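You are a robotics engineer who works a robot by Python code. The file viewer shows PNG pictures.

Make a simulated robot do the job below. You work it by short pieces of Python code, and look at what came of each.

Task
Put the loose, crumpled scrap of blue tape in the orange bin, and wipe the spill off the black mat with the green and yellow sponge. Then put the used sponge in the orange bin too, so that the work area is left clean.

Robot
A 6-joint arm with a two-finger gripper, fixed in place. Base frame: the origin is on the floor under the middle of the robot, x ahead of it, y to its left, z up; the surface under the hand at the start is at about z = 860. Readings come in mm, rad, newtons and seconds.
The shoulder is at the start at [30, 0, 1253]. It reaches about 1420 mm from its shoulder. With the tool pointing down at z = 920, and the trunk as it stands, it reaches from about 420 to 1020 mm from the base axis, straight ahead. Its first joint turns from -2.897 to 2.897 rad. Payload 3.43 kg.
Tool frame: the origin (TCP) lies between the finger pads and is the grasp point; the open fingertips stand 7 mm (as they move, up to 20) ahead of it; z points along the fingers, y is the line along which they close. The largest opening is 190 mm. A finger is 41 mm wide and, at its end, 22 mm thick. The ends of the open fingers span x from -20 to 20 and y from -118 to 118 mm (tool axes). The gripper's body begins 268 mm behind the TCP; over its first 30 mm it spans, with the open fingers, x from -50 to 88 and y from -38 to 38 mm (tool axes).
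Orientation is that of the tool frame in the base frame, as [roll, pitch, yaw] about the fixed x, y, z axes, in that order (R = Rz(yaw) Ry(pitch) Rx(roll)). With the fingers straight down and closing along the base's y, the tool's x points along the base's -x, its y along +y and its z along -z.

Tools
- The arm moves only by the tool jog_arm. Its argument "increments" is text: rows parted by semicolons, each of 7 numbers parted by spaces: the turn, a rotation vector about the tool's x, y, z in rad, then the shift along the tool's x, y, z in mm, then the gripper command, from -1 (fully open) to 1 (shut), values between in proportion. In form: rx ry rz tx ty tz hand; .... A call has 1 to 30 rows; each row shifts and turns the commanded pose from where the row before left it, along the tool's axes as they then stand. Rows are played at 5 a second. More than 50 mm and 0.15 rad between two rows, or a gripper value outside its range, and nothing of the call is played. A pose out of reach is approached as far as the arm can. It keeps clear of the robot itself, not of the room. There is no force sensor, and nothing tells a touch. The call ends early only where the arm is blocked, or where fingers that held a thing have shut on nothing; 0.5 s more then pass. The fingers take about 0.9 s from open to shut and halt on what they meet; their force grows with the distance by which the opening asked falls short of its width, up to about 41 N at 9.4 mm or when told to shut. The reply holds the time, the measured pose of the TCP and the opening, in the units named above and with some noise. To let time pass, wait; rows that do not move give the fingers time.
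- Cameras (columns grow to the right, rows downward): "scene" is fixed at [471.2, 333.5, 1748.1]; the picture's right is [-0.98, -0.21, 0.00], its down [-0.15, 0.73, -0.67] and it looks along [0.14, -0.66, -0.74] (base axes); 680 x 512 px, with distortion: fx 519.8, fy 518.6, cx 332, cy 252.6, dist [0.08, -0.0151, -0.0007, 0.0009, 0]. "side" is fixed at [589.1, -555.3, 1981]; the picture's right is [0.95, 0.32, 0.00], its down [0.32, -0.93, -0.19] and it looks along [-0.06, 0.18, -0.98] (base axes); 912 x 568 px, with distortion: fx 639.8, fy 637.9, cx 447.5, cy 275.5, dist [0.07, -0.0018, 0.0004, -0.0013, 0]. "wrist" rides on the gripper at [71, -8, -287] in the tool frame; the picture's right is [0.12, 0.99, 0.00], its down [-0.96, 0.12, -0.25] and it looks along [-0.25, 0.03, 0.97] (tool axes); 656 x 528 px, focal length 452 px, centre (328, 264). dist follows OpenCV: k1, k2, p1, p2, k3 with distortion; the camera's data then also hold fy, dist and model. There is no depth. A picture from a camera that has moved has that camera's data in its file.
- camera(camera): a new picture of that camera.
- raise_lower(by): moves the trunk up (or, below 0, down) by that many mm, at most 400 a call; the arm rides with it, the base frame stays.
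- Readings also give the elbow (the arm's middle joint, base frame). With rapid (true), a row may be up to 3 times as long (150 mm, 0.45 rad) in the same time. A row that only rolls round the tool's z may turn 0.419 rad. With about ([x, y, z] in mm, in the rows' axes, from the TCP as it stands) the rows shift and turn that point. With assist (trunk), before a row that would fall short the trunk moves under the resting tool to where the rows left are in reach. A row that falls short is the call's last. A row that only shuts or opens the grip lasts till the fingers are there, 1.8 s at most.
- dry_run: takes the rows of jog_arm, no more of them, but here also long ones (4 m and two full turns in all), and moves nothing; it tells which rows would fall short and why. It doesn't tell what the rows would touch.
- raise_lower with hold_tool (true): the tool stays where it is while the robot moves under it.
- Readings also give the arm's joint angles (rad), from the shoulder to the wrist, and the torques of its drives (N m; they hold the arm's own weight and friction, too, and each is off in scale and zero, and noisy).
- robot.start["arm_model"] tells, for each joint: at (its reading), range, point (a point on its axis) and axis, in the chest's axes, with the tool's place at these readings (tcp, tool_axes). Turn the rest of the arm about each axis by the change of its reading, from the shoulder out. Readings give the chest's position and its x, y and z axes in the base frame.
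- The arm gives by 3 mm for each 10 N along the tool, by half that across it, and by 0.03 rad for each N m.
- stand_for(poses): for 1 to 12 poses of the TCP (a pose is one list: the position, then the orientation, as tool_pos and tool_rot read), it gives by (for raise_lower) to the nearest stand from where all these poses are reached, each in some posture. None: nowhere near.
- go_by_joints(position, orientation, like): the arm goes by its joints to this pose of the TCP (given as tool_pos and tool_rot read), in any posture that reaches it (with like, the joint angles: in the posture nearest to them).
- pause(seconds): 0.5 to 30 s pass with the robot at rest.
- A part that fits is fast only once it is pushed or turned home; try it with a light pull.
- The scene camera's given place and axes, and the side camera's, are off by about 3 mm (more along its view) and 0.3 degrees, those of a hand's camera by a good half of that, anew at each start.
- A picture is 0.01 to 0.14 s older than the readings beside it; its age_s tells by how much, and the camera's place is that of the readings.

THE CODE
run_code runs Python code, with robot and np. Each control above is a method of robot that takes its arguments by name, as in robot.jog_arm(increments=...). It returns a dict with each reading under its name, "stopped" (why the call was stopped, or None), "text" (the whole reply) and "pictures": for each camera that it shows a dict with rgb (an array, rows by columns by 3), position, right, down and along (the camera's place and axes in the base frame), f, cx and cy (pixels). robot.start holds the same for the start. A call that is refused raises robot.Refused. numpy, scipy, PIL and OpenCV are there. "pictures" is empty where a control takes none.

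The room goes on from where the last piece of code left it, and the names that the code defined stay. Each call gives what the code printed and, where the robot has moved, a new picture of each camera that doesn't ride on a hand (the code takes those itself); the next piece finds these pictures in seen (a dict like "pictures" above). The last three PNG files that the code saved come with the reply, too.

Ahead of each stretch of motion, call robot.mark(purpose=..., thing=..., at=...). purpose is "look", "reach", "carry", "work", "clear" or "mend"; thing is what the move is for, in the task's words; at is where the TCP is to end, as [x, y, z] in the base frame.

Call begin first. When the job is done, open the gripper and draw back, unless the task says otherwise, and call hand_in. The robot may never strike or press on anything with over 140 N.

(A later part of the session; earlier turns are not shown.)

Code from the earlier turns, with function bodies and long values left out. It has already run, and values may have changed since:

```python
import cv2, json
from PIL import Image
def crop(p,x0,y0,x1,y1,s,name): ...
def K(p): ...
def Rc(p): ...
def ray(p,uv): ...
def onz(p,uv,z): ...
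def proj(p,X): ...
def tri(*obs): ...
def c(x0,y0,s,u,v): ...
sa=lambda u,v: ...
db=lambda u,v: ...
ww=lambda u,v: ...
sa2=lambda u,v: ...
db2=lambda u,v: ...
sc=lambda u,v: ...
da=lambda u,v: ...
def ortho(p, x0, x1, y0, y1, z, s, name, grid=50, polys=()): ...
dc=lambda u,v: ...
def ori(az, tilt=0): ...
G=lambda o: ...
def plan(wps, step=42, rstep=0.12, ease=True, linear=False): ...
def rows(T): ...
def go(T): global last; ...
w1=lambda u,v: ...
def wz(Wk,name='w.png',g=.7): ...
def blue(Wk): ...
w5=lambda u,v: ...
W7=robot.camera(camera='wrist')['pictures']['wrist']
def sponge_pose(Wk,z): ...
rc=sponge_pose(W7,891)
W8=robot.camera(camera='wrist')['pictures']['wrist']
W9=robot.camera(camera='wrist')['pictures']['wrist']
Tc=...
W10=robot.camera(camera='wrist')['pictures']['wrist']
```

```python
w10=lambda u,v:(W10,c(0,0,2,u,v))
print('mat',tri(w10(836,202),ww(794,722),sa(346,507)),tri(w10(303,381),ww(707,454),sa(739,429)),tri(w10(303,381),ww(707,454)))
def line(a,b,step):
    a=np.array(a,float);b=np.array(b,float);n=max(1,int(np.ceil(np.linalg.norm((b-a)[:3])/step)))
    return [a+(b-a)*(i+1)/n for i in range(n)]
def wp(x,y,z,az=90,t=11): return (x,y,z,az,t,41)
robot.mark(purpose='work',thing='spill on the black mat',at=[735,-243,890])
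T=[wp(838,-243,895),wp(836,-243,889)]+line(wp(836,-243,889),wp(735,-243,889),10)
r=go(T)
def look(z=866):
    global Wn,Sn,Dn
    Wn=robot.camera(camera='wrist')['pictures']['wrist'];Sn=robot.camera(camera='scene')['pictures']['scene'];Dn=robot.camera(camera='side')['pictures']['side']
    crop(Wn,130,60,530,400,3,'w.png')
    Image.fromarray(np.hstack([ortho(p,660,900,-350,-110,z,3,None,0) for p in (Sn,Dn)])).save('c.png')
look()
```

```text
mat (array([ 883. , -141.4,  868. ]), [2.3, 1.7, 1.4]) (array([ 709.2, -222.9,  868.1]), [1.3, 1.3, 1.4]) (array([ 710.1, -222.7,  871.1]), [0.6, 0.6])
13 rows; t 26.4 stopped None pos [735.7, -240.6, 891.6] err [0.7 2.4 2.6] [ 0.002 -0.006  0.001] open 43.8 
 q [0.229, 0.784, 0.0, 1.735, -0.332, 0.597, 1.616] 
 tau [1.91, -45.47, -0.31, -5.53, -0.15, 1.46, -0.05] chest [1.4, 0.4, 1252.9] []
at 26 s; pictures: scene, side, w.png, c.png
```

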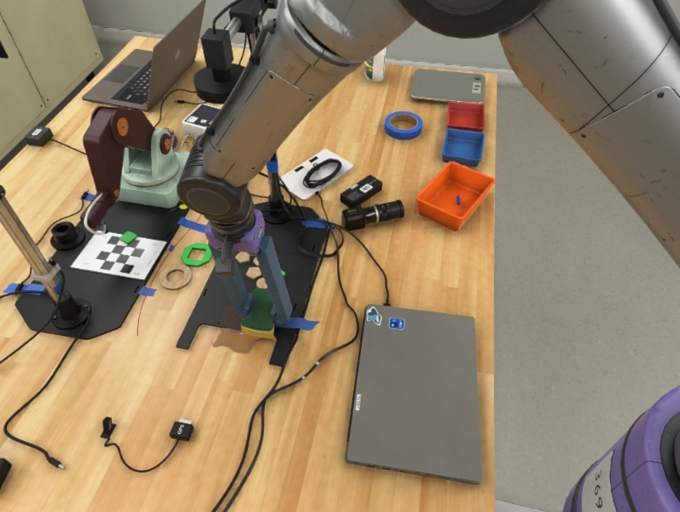

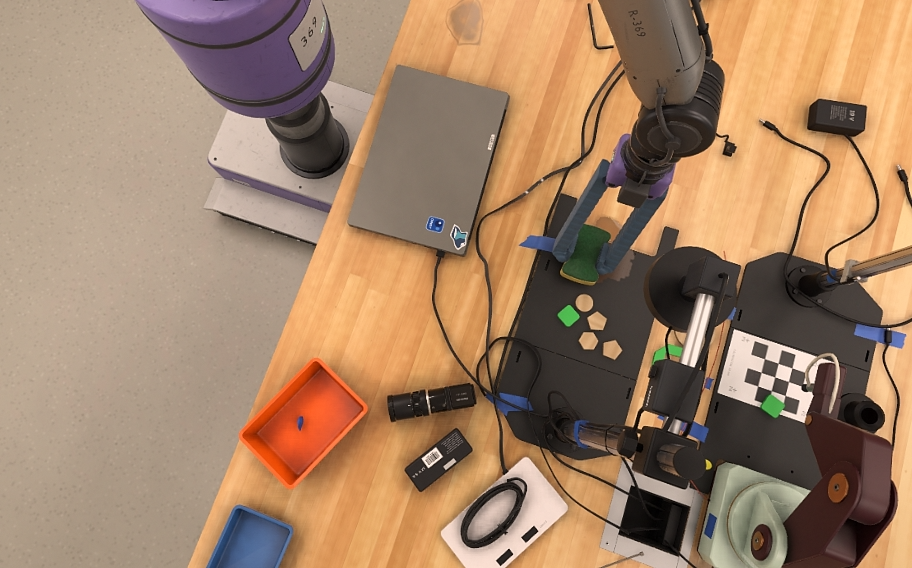

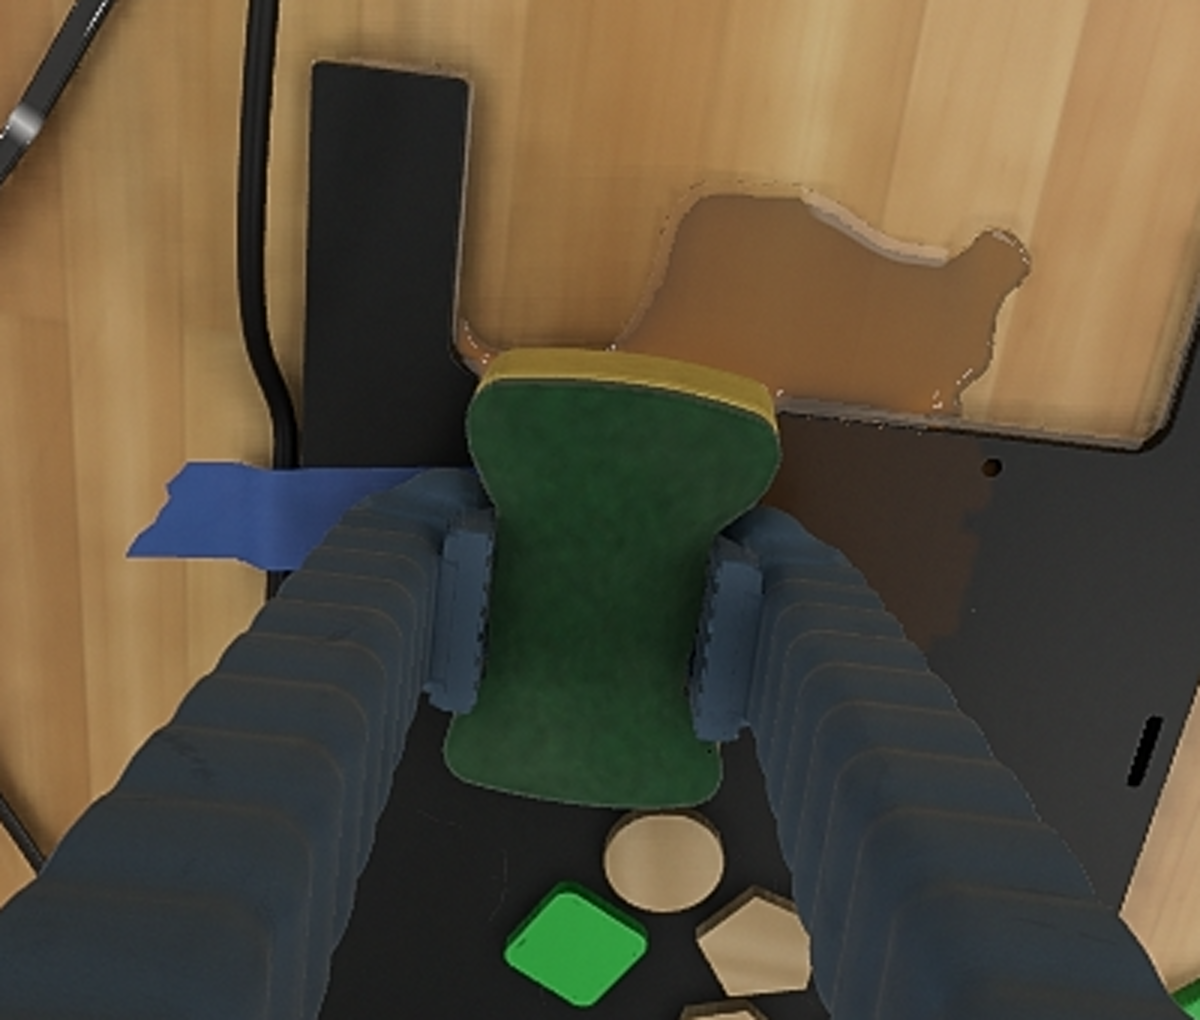

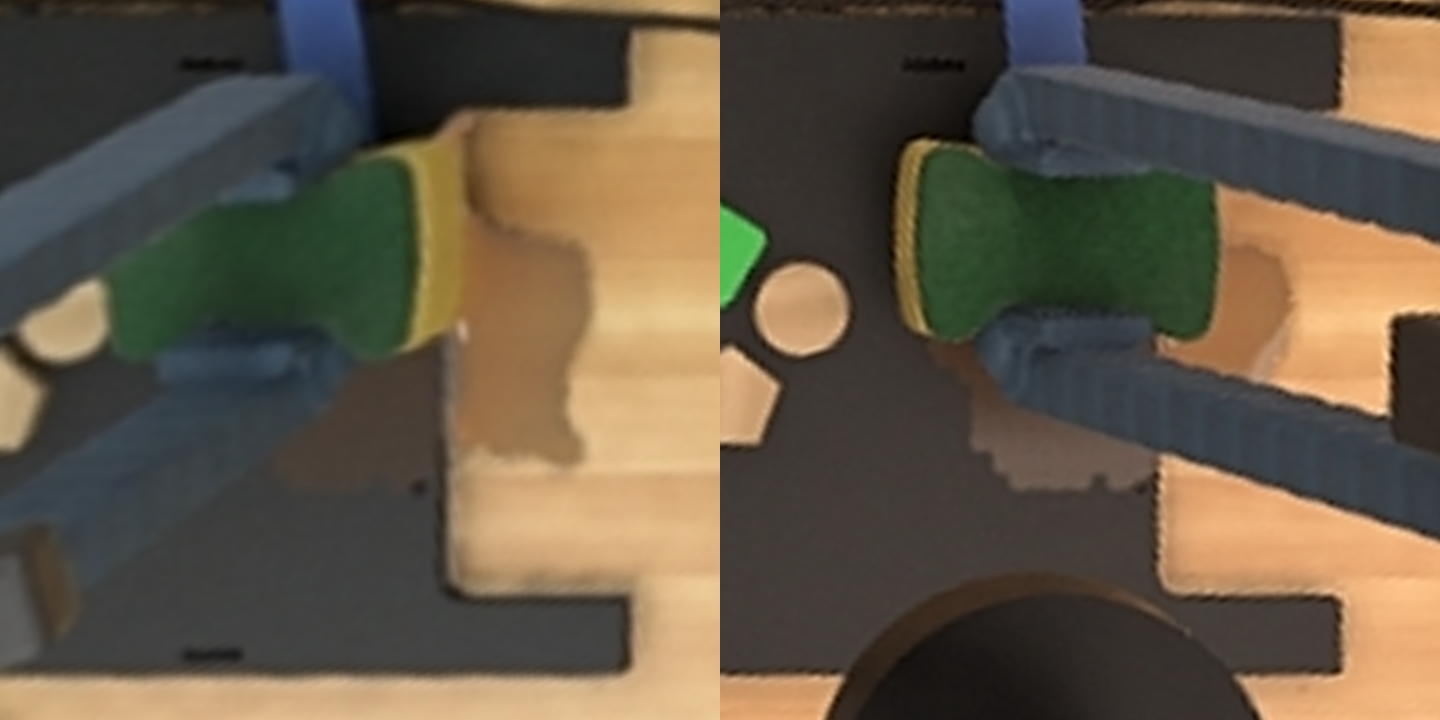

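```python
robot.mark(purpose='work',thing='spill on the black mat',at=[832,-196,890])
T=line(wp(735,-243,889),wp(724,-228,888.5),10)+line(wp(724,-228,888.5),wp(724,-206,888.5),11)+[wp(728,-198,888.5),wp(736,-195,888.5)]+line(wp(736,-195,888.5),wp(832,-195,888.5),8)
r=go(T); look()
```

```text
18 rows; t 30.3 stopped None pos [830.7, -195.4, 890.9] err [-1.3 -0.4  2.4] [ 0.003  0.007 -0.003] open 43.8 
 q [0.143, 0.899, 0.0, 1.457, -0.271, 0.782, 1.62] 
 tau [0.36, -54.62, -0.62, -10.77, -0.4, -0.78, 0.03] chest [1.4, 0.4, 1252.9] []
at 30 s; pictures: scene, side, w.png, c.png
```

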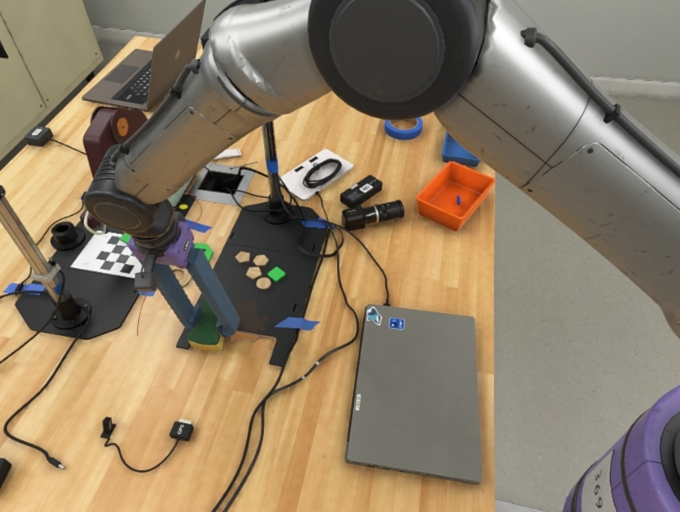

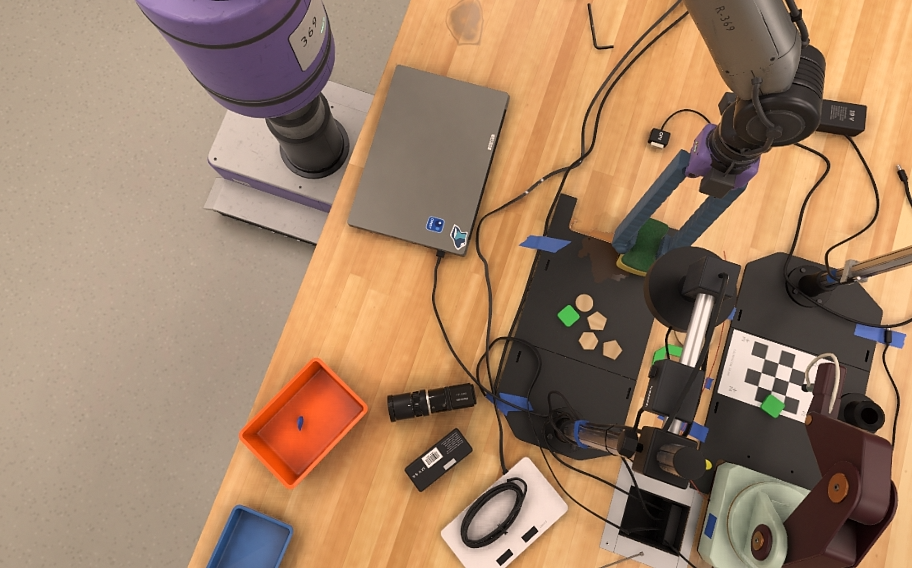

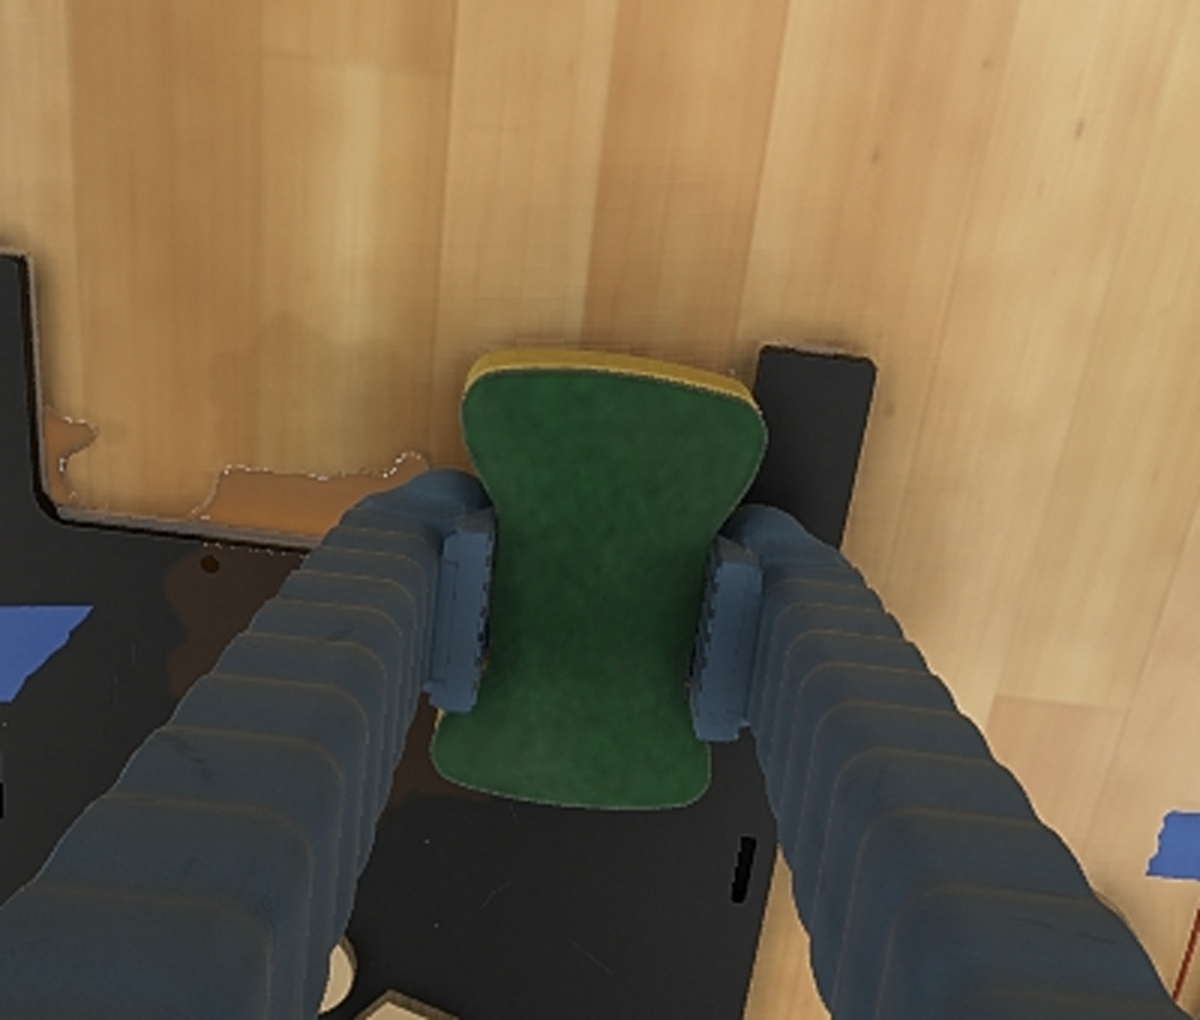

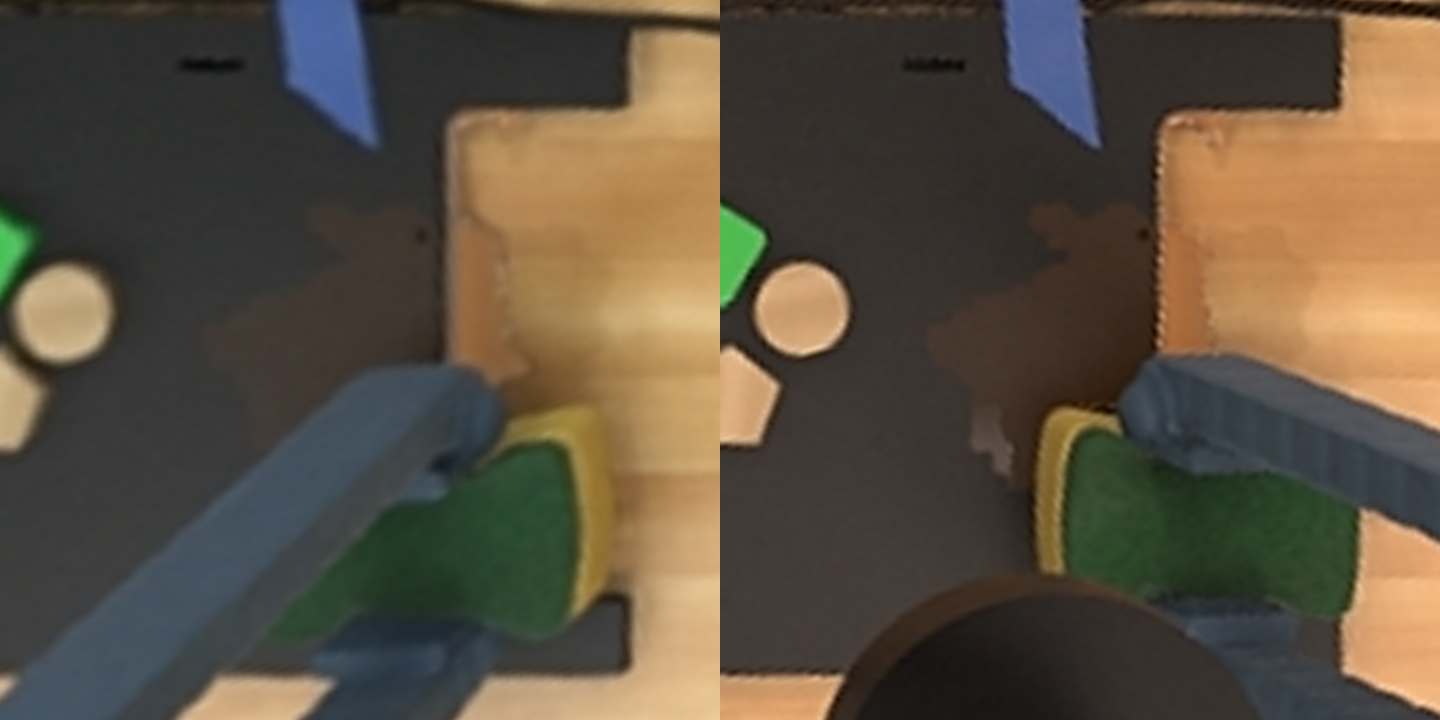

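```python
Sa,Da=Sn,Dn
robot.mark(purpose='work',thing='spill on the black mat',at=[731,-155,885])
T=[wp(828,-180,888.5),wp(824,-163,888),wp(822,-149,886.5),wp(822,-149,884),wp(820,-155,883.5)]+line(wp(820,-155,883.5),wp(730,-156,883.5),8)
r=go(T); look()
```

```text
17 rows; t 34.0 stopped None pos [729.7, -155.8, 889.3] err [-0.3  0.2  5.8] [ 0.001 -0.005  0.003] open 43.8 
 q [0.11, 0.768, 0.0, 1.791, -0.346, 0.586, 1.749] 
 tau [2.32, -45.87, -0.8, -5.04, -0.4, 1.65, -0.05] chest [1.5, 0.5, 1252.9] []
at 34 s; pictures: scene, side, w.png, c.png
```

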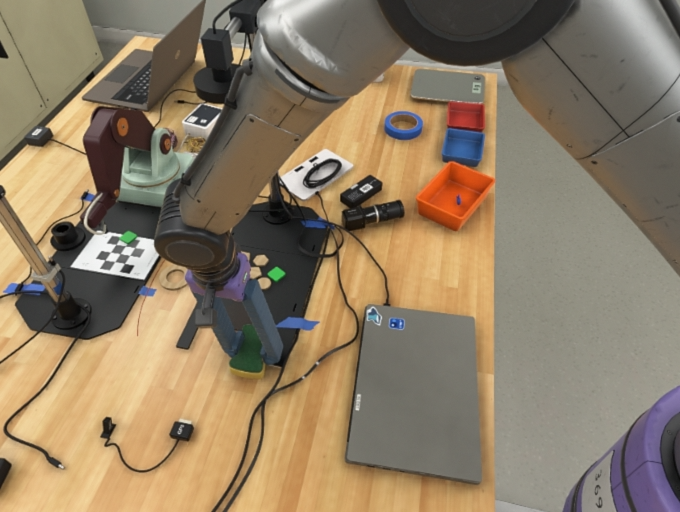

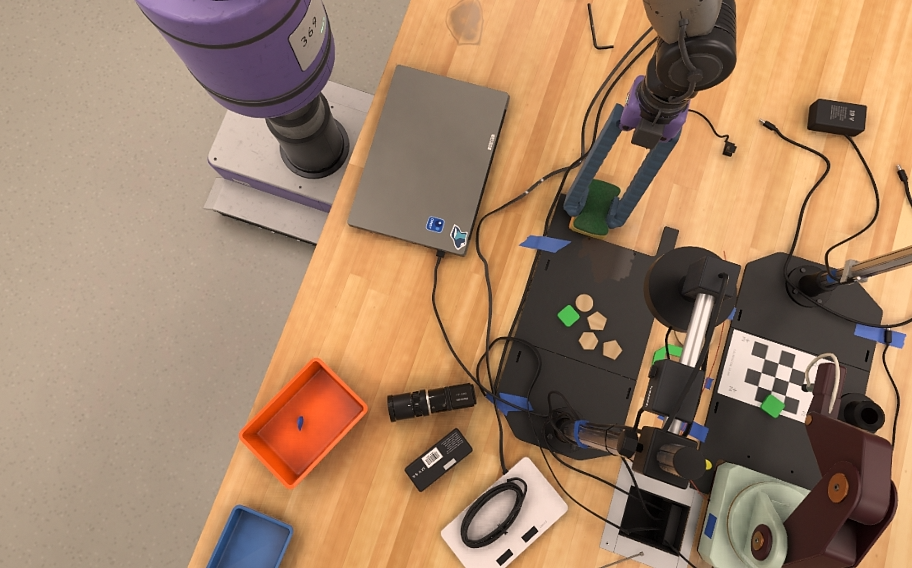

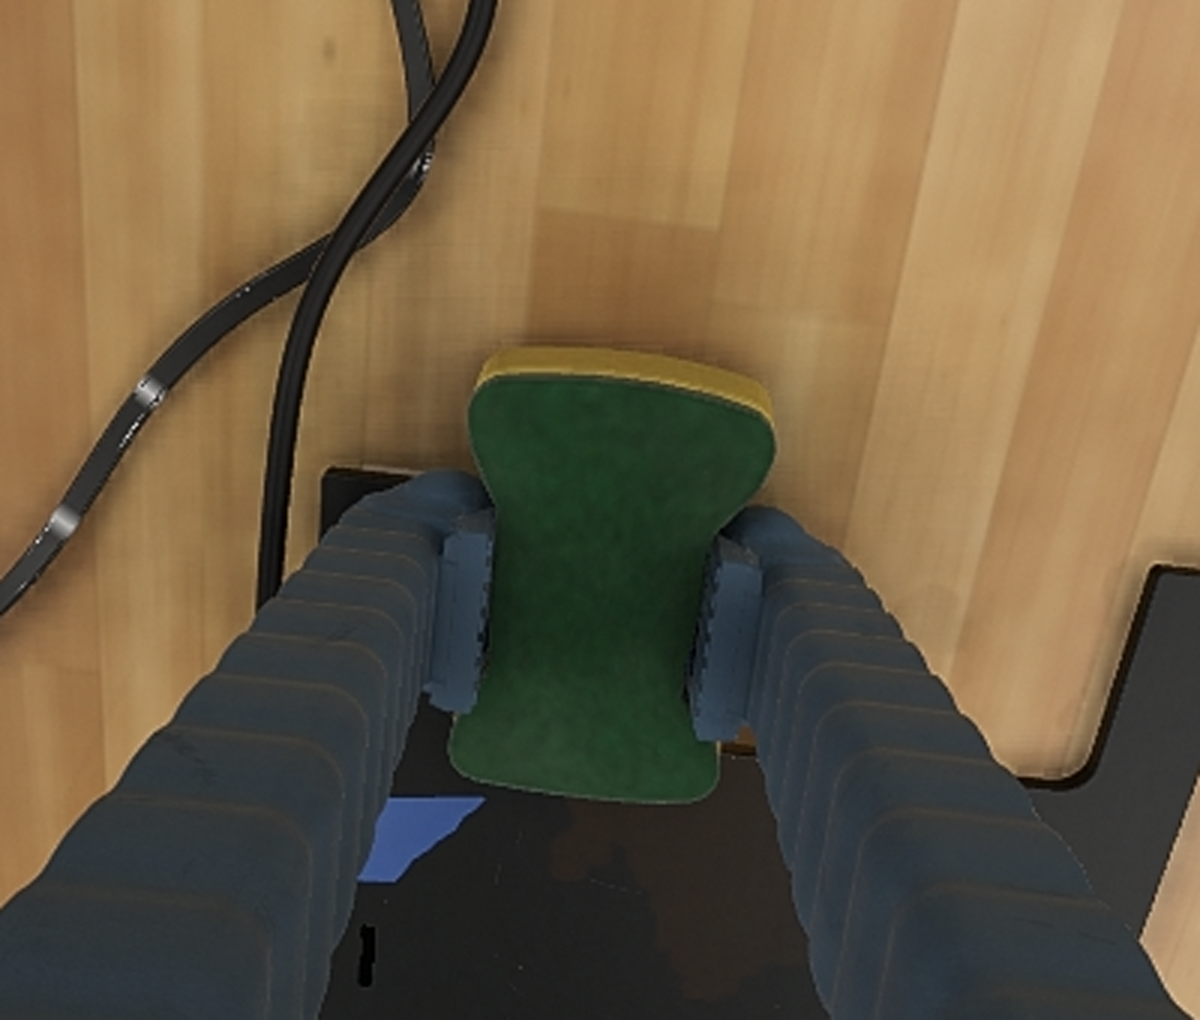

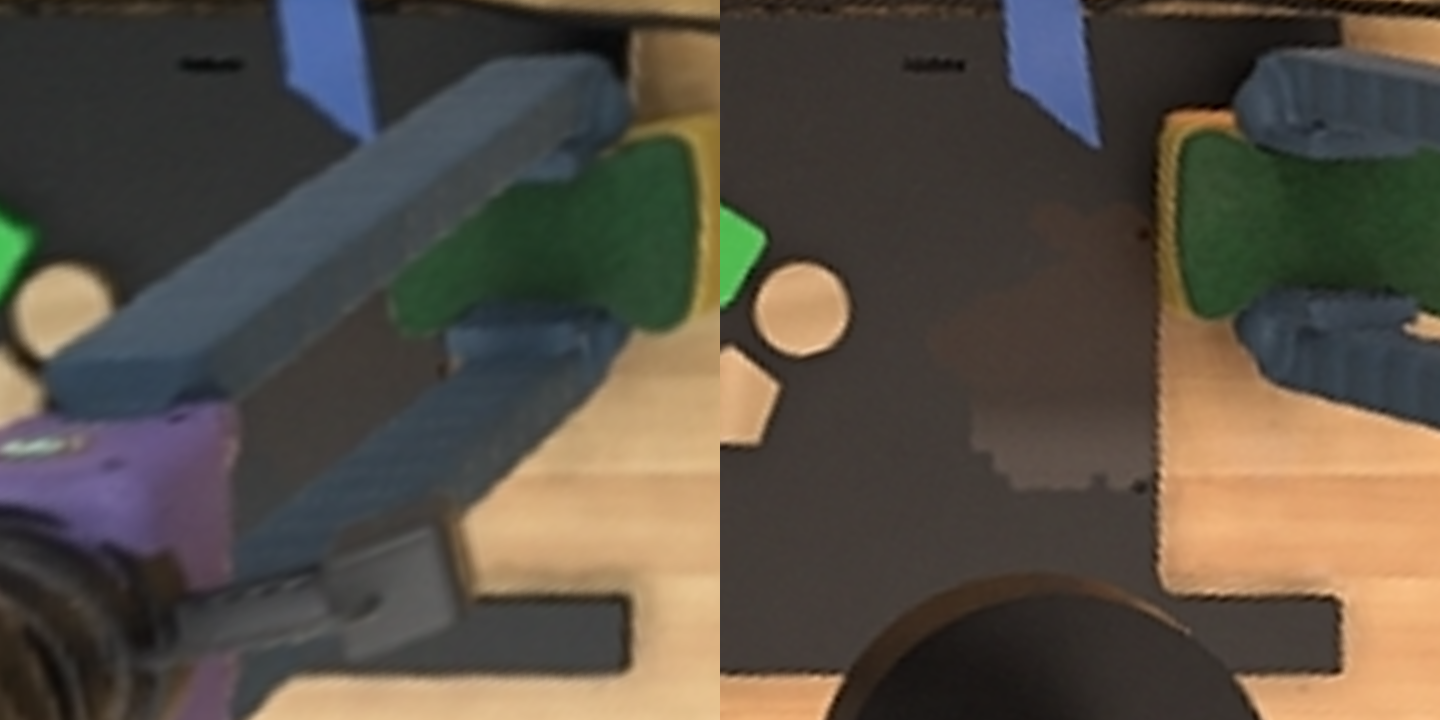

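```python
Sb,Db=Sn,Dn
robot.mark(purpose='work',thing='spill on the black mat',at=[835,-243,890])
T=[wp(730,-157,898),wp(728,-178,906),wp(724,-215,906),wp(722,-240,899),wp(723,-244,888)]+line(wp(723,-244,888),wp(838,-244,887.5),9)
r=go(T); look()
```

```text
18 rows; t 38.0 stopped None pos [836.2, -245.9, 891.3] err [-1.8 -1.9  3.8] [ 0.002  0.007 -0.   ] open 43.8 
 q [0.202, 0.92, 0.0, 1.405, -0.262, 0.801, 1.55] 
 tau [-0.32, -54.34, -0.66, -10.16, -0.28, -1.15, 0.04] chest [1.2, 0.4, 1252.9] []
at 38 s; pictures: scene, side, w.png, c.png
```

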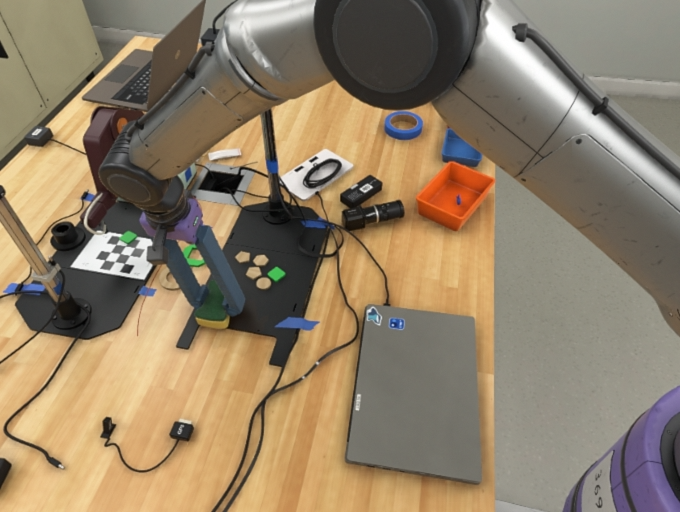

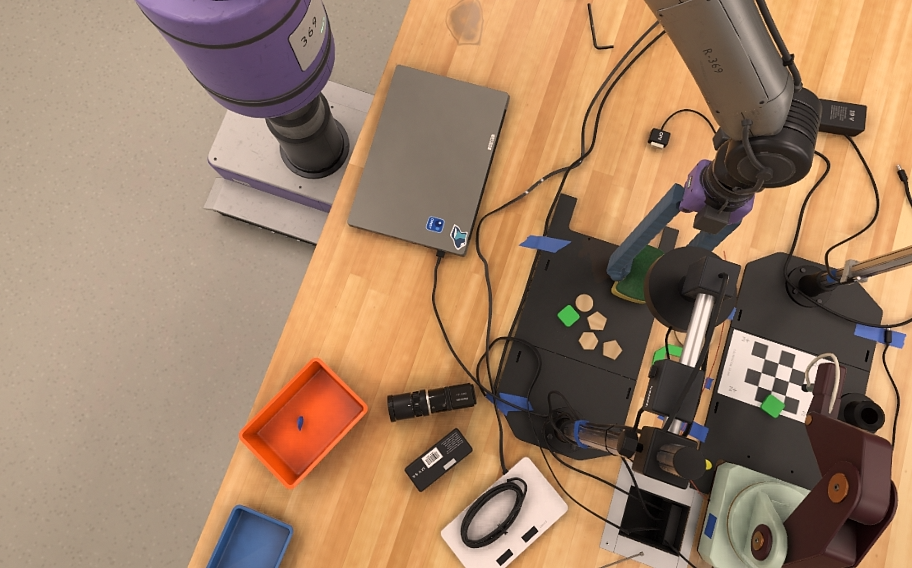

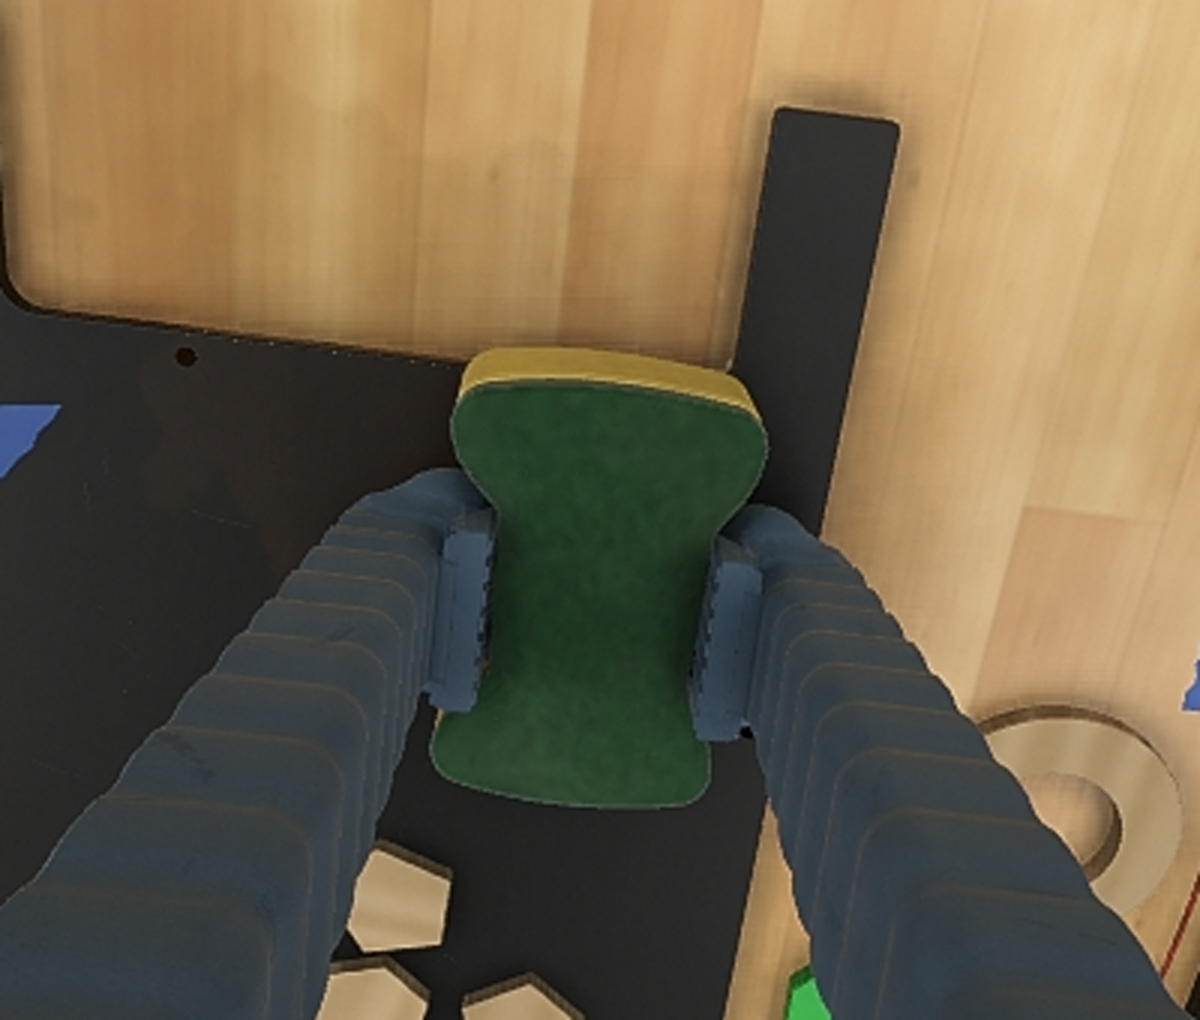

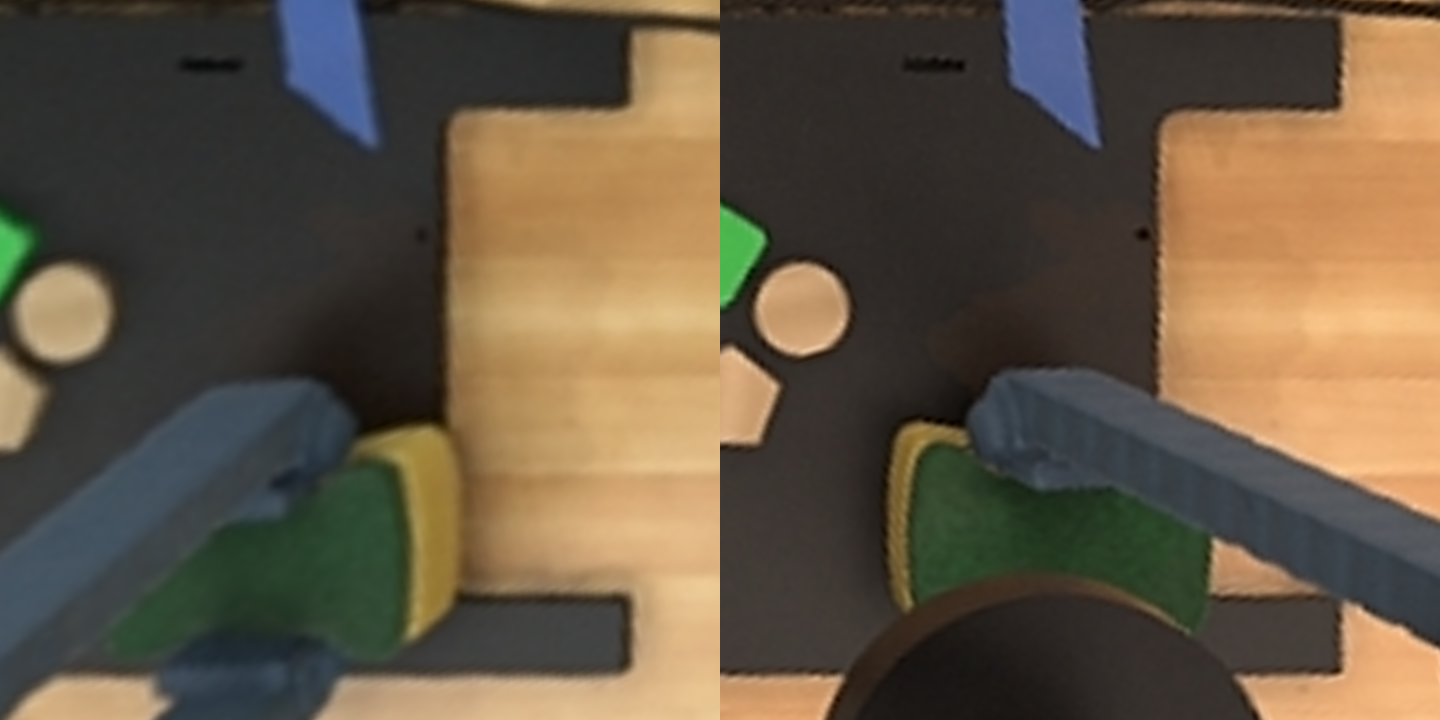

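```python
def avg(cam,n=5):
    ps=[robot.camera(camera=cam)['pictures'][cam] for _ in range(n)]; p=dict(ps[-1]); p['rgb']=np.mean([q['rgb'] for q in ps],0).round().astype('u1'); return p
Wv,Sv,Dv=avg('wrist'),avg('scene'),avg('side')
crop(Wv,100,70,440,260,4,'w.png')
Image.fromarray(np.hstack([ortho(p,680,880,-240,-110,862,5,None,0) for p in (Sv,Dv)])).save('c.png')
for n,p in [('t30',Da),('t34',Db),('t38',Dn),('now',Dv)]:
    a=ortho(p,735,750,-228,-212,866,1,None,0).reshape(-1,3).mean(0);b=ortho(p,715,730,-275,-255,866,1,None,0).reshape(-1,3).mean(0);print(n,(a-b).round(1))
```

```text
t30 [15.4  2.7 -5.2]
t34 [ 5.6 -2.3 -6.2]
t38 [13.   6.9  4. ]
now [12.7  6.9  3.8]
at 38 s; pictures: w.png, c.png
```

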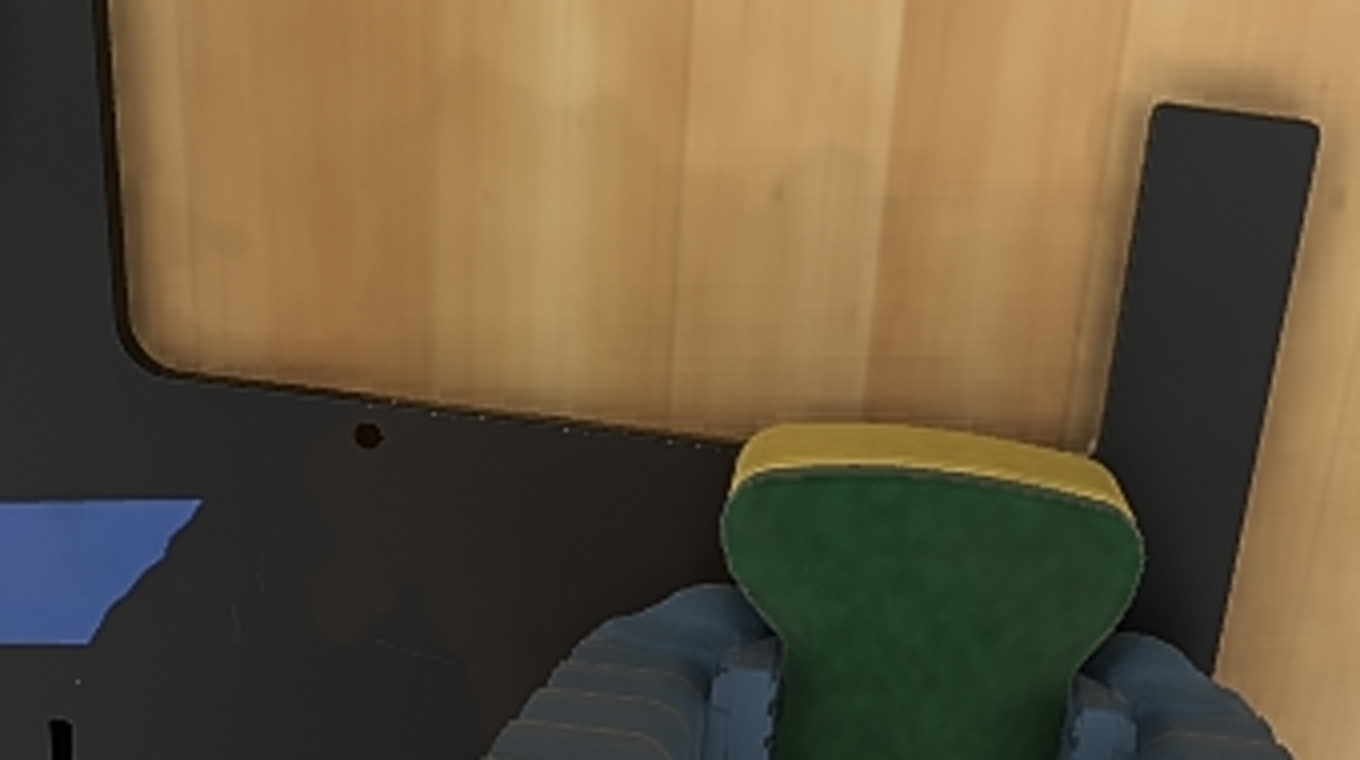

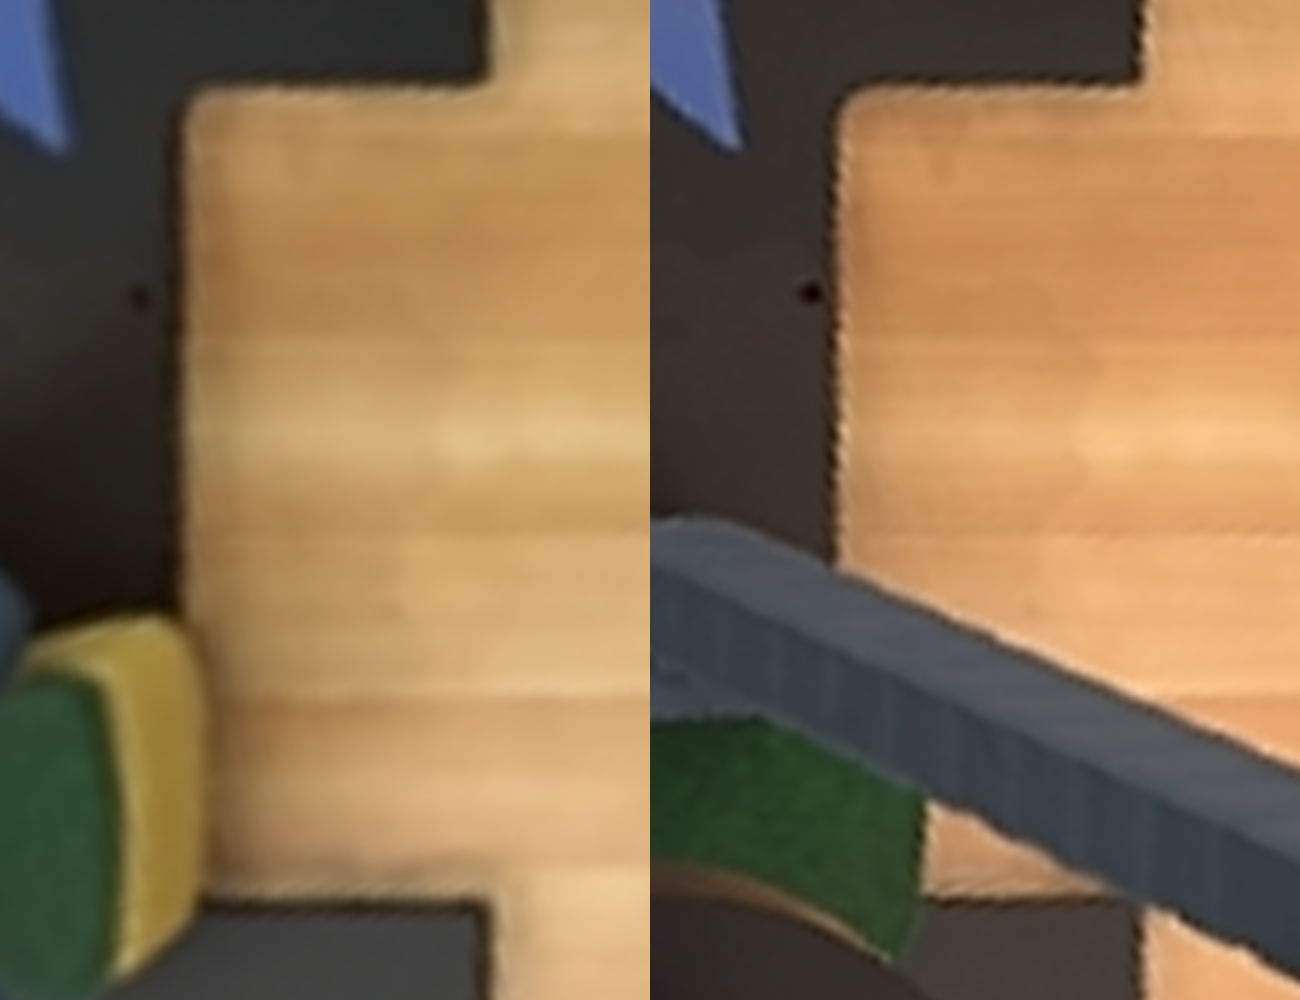

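```python
Tb=plan([(822,-243,925,90,11,41),(690,-268,965,102,11,41),(555,-395,985,124,11,41),(425,-600,988,150,11,41),(380.5,-664,962,155,11,41)],step=44)
print(len(Tb),robot.dry_run(increments=rows(np.vstack([Tb,[[380.5,-664,905,155,11,41]]])))['text'])
robot.mark(purpose='carry',thing='used sponge',at=[380,-664,910])
r=go(Tb)
W11=robot.camera(camera='wrist')['pictures']['wrist']; crop(W11,150,110,510,420,3,'w.png')
Sv,Dv=avg('scene',3),avg('side',3)
Image.fromarray(np.hstack([ortho(p,660,900,-350,-110,866,3,None,0) for p in (Sv,Dv)])).save('c.png')
```

```text
18 every row is in reach
18 rows; t 42.1 stopped None pos [378.5, -663.6, 963.6] err [-2.   0.4  1.6] [ 0.006 -0.003  0.002] open 43.1 
 q [1.161, 0.656, 0.0, 1.801, 0.251, 0.559, -0.93] 
 tau [0.51, -46.05, -0.67, -9.73, -0.1, 0.24, -0.05] chest [0.9, -0.2, 1251.6] []
at 42 s; pictures: scene, side, w.png, c.png
```

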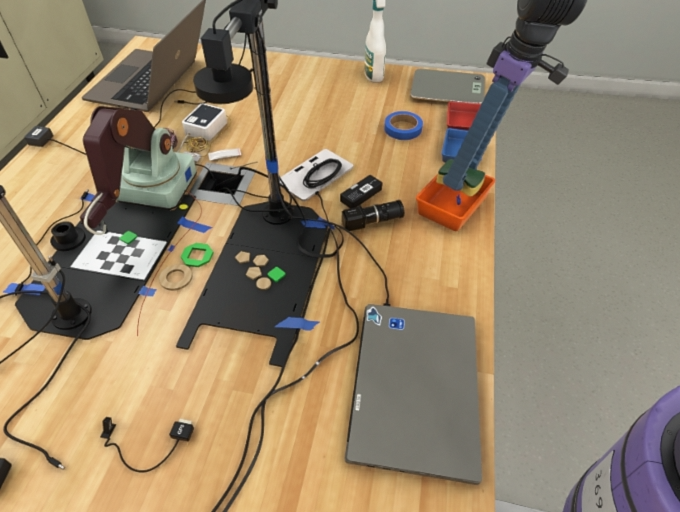

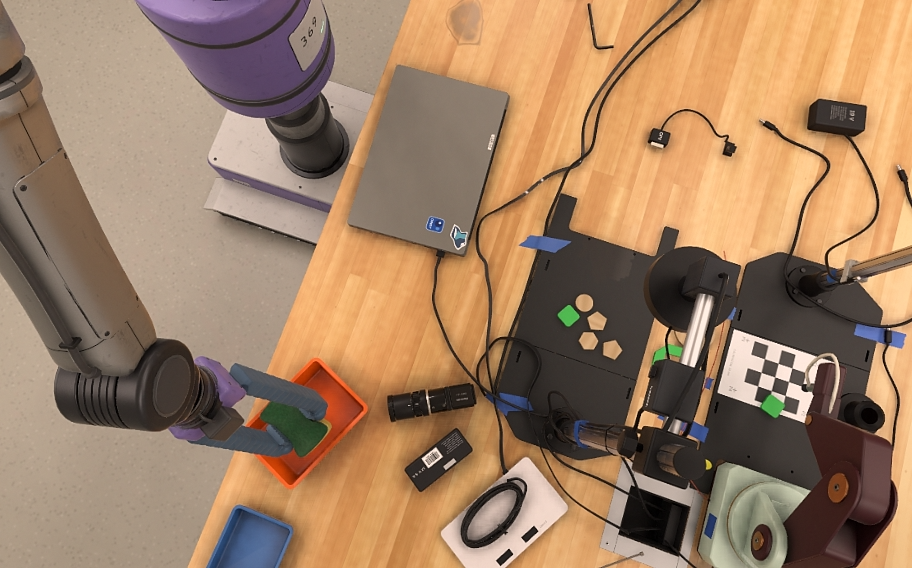

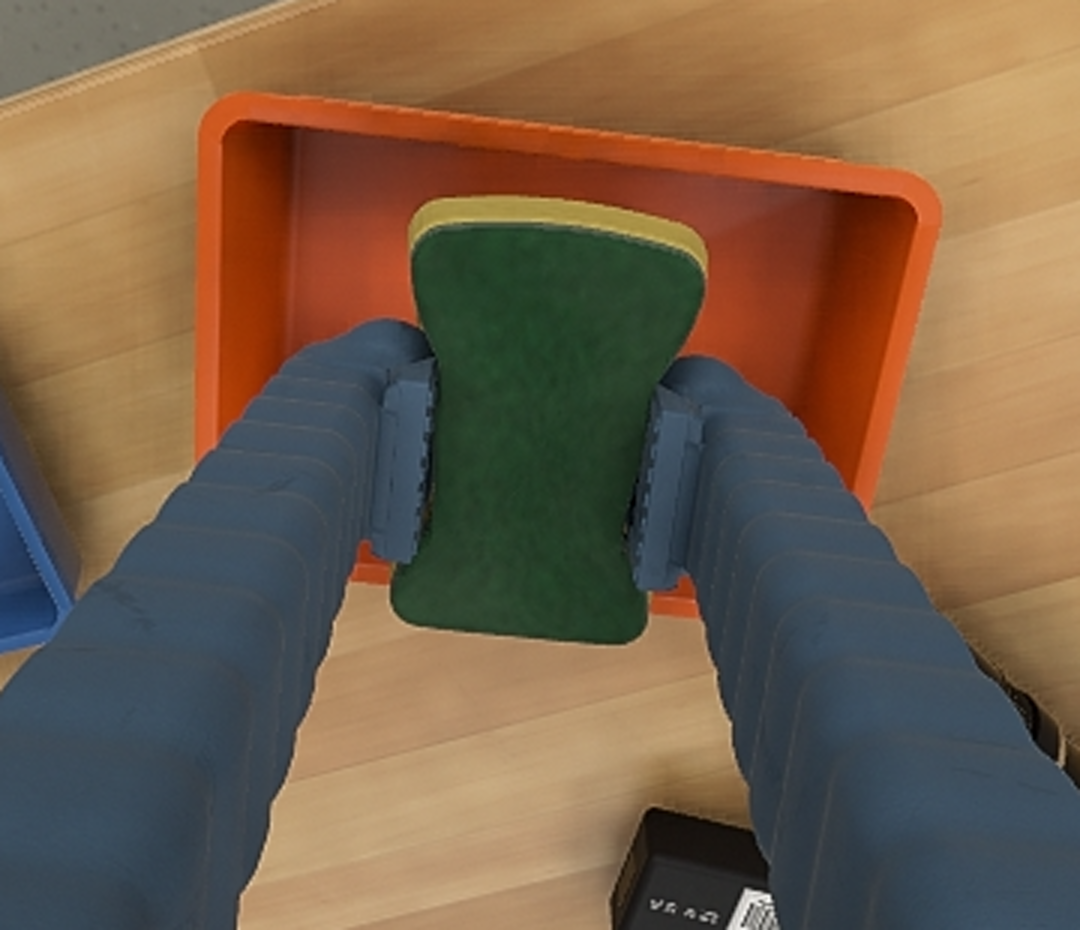

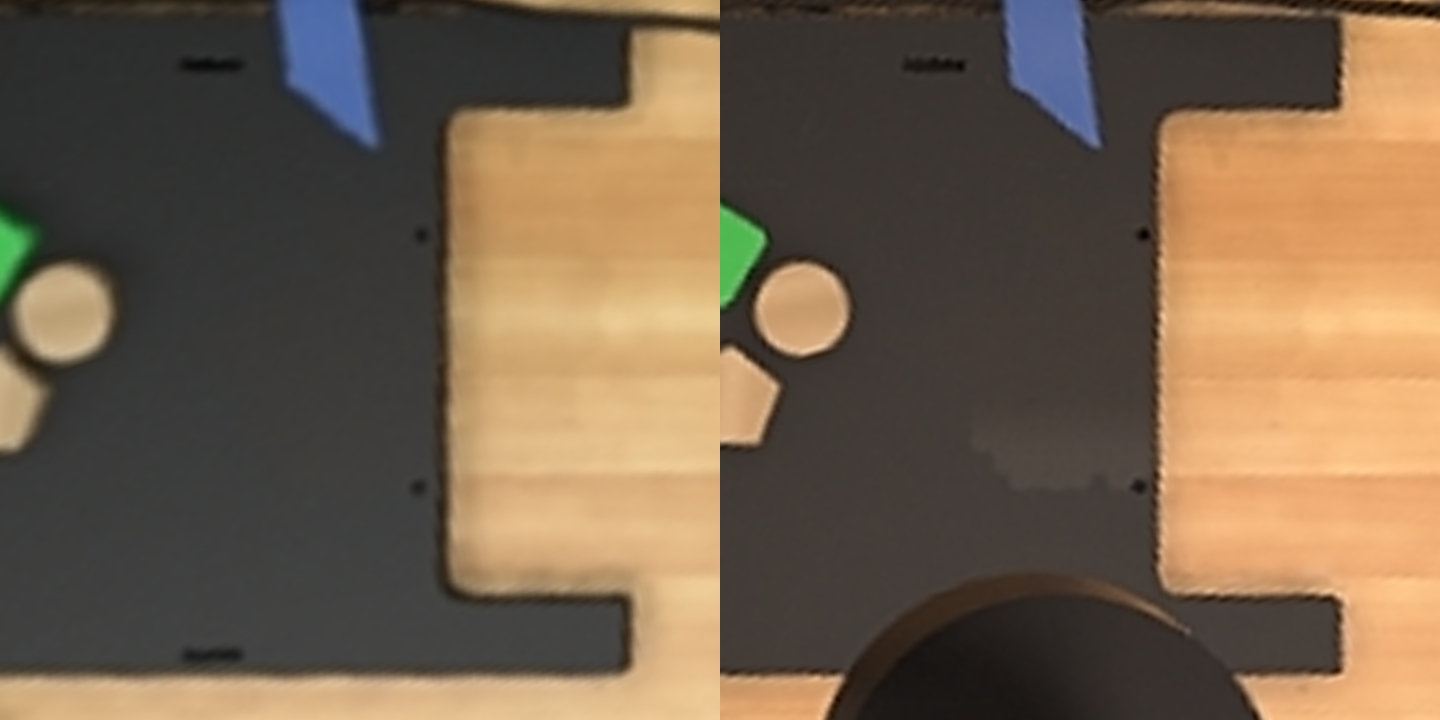

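```python
h=np.array([np.cos(np.radians(155)),np.sin(np.radians(155))]);l=np.array([np.cos(np.radians(65)),np.sin(np.radians(65))]);C0=np.array([380.5,-664])
rc=sponge_pose(W11,966.5);print(rc,(np.array(rc[0])-C0)@h,(np.array(rc[0])-C0)@l)
for uv in [(245,120),(570,156),(895,195),(365,562),(670,597),(221,300),(887,350),(245,93),(895,168),(365,582),(670,615)]:
    p=onz(W11,c(150,110,3,*uv),918.5)[:2]-C0;print(uv,round(p@h,1),round(p@l,1))
```

```text
((374.3271789550781, -662.8124389648438), (58.36782455444336, 95.66654205322266), 66.08174896240234) 6.096360761385125 -1.5324510862978766
(245, 120) 57.1 -76.4
(570, 156) 58.1 -1.3
(895, 195) 58.4 74.9
(365, 562) -55.2 -41.4
(670, 597) -55.4 40.4
(221, 300) 13.1 -81.0
(887, 350) 20.6 81.8
(245, 93) 63.2 -76.5
(895, 168) 64.5 73.4
(365, 582) -61.3 -41.0
(670, 615) -60.9 41.3
at 42 s; pictures: none, as the robot has not moved
```

```python
x,y=383.6,-665
r=go([wp(x,y,945,155),wp(x,y,922,155),wp(x,y,908,155),wp(x,y,906,155)])
robot.mark(purpose='clear',thing='used sponge',at=[390,-600,1060])
r=go([(x,y,906,155,11,76)])
W12=robot.camera(camera='wrist')['pictures']['wrist']; crop(W12,150,110,510,420,3,'w.png')
```

```text
4 rows; t 43.3 stopped None pos [382.3, -664.7, 908.4] err [-1.3  0.3  2.4] [ 0.002 -0.001  0.   ] open 43.1 
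 q [1.155, 0.73, 0.0, 1.817, 0.286, 0.468, -0.967] 
 tau [1.5, -48.4, -0.64, -8.45, -0.03, -0.03, -0.06] chest [1.0, -0.2, 1251.6] []
1 rows; t 43.9 stopped None pos [382.7, -664.8, 908.3] err [-0.9  0.2  2.3] [ 0.001 -0.001  0.   ] open 76.6 
 q [1.154, 0.73, 0.0, 1.817, 0.286, 0.468, -0.965] 
 tau [0.4, -48.48, -0.12, -8.79, -0.12, -0.04, -0.06] chest [1.0, -0.2, 1251.6] []
at 44 s; pictures: scene, side, w.png
```

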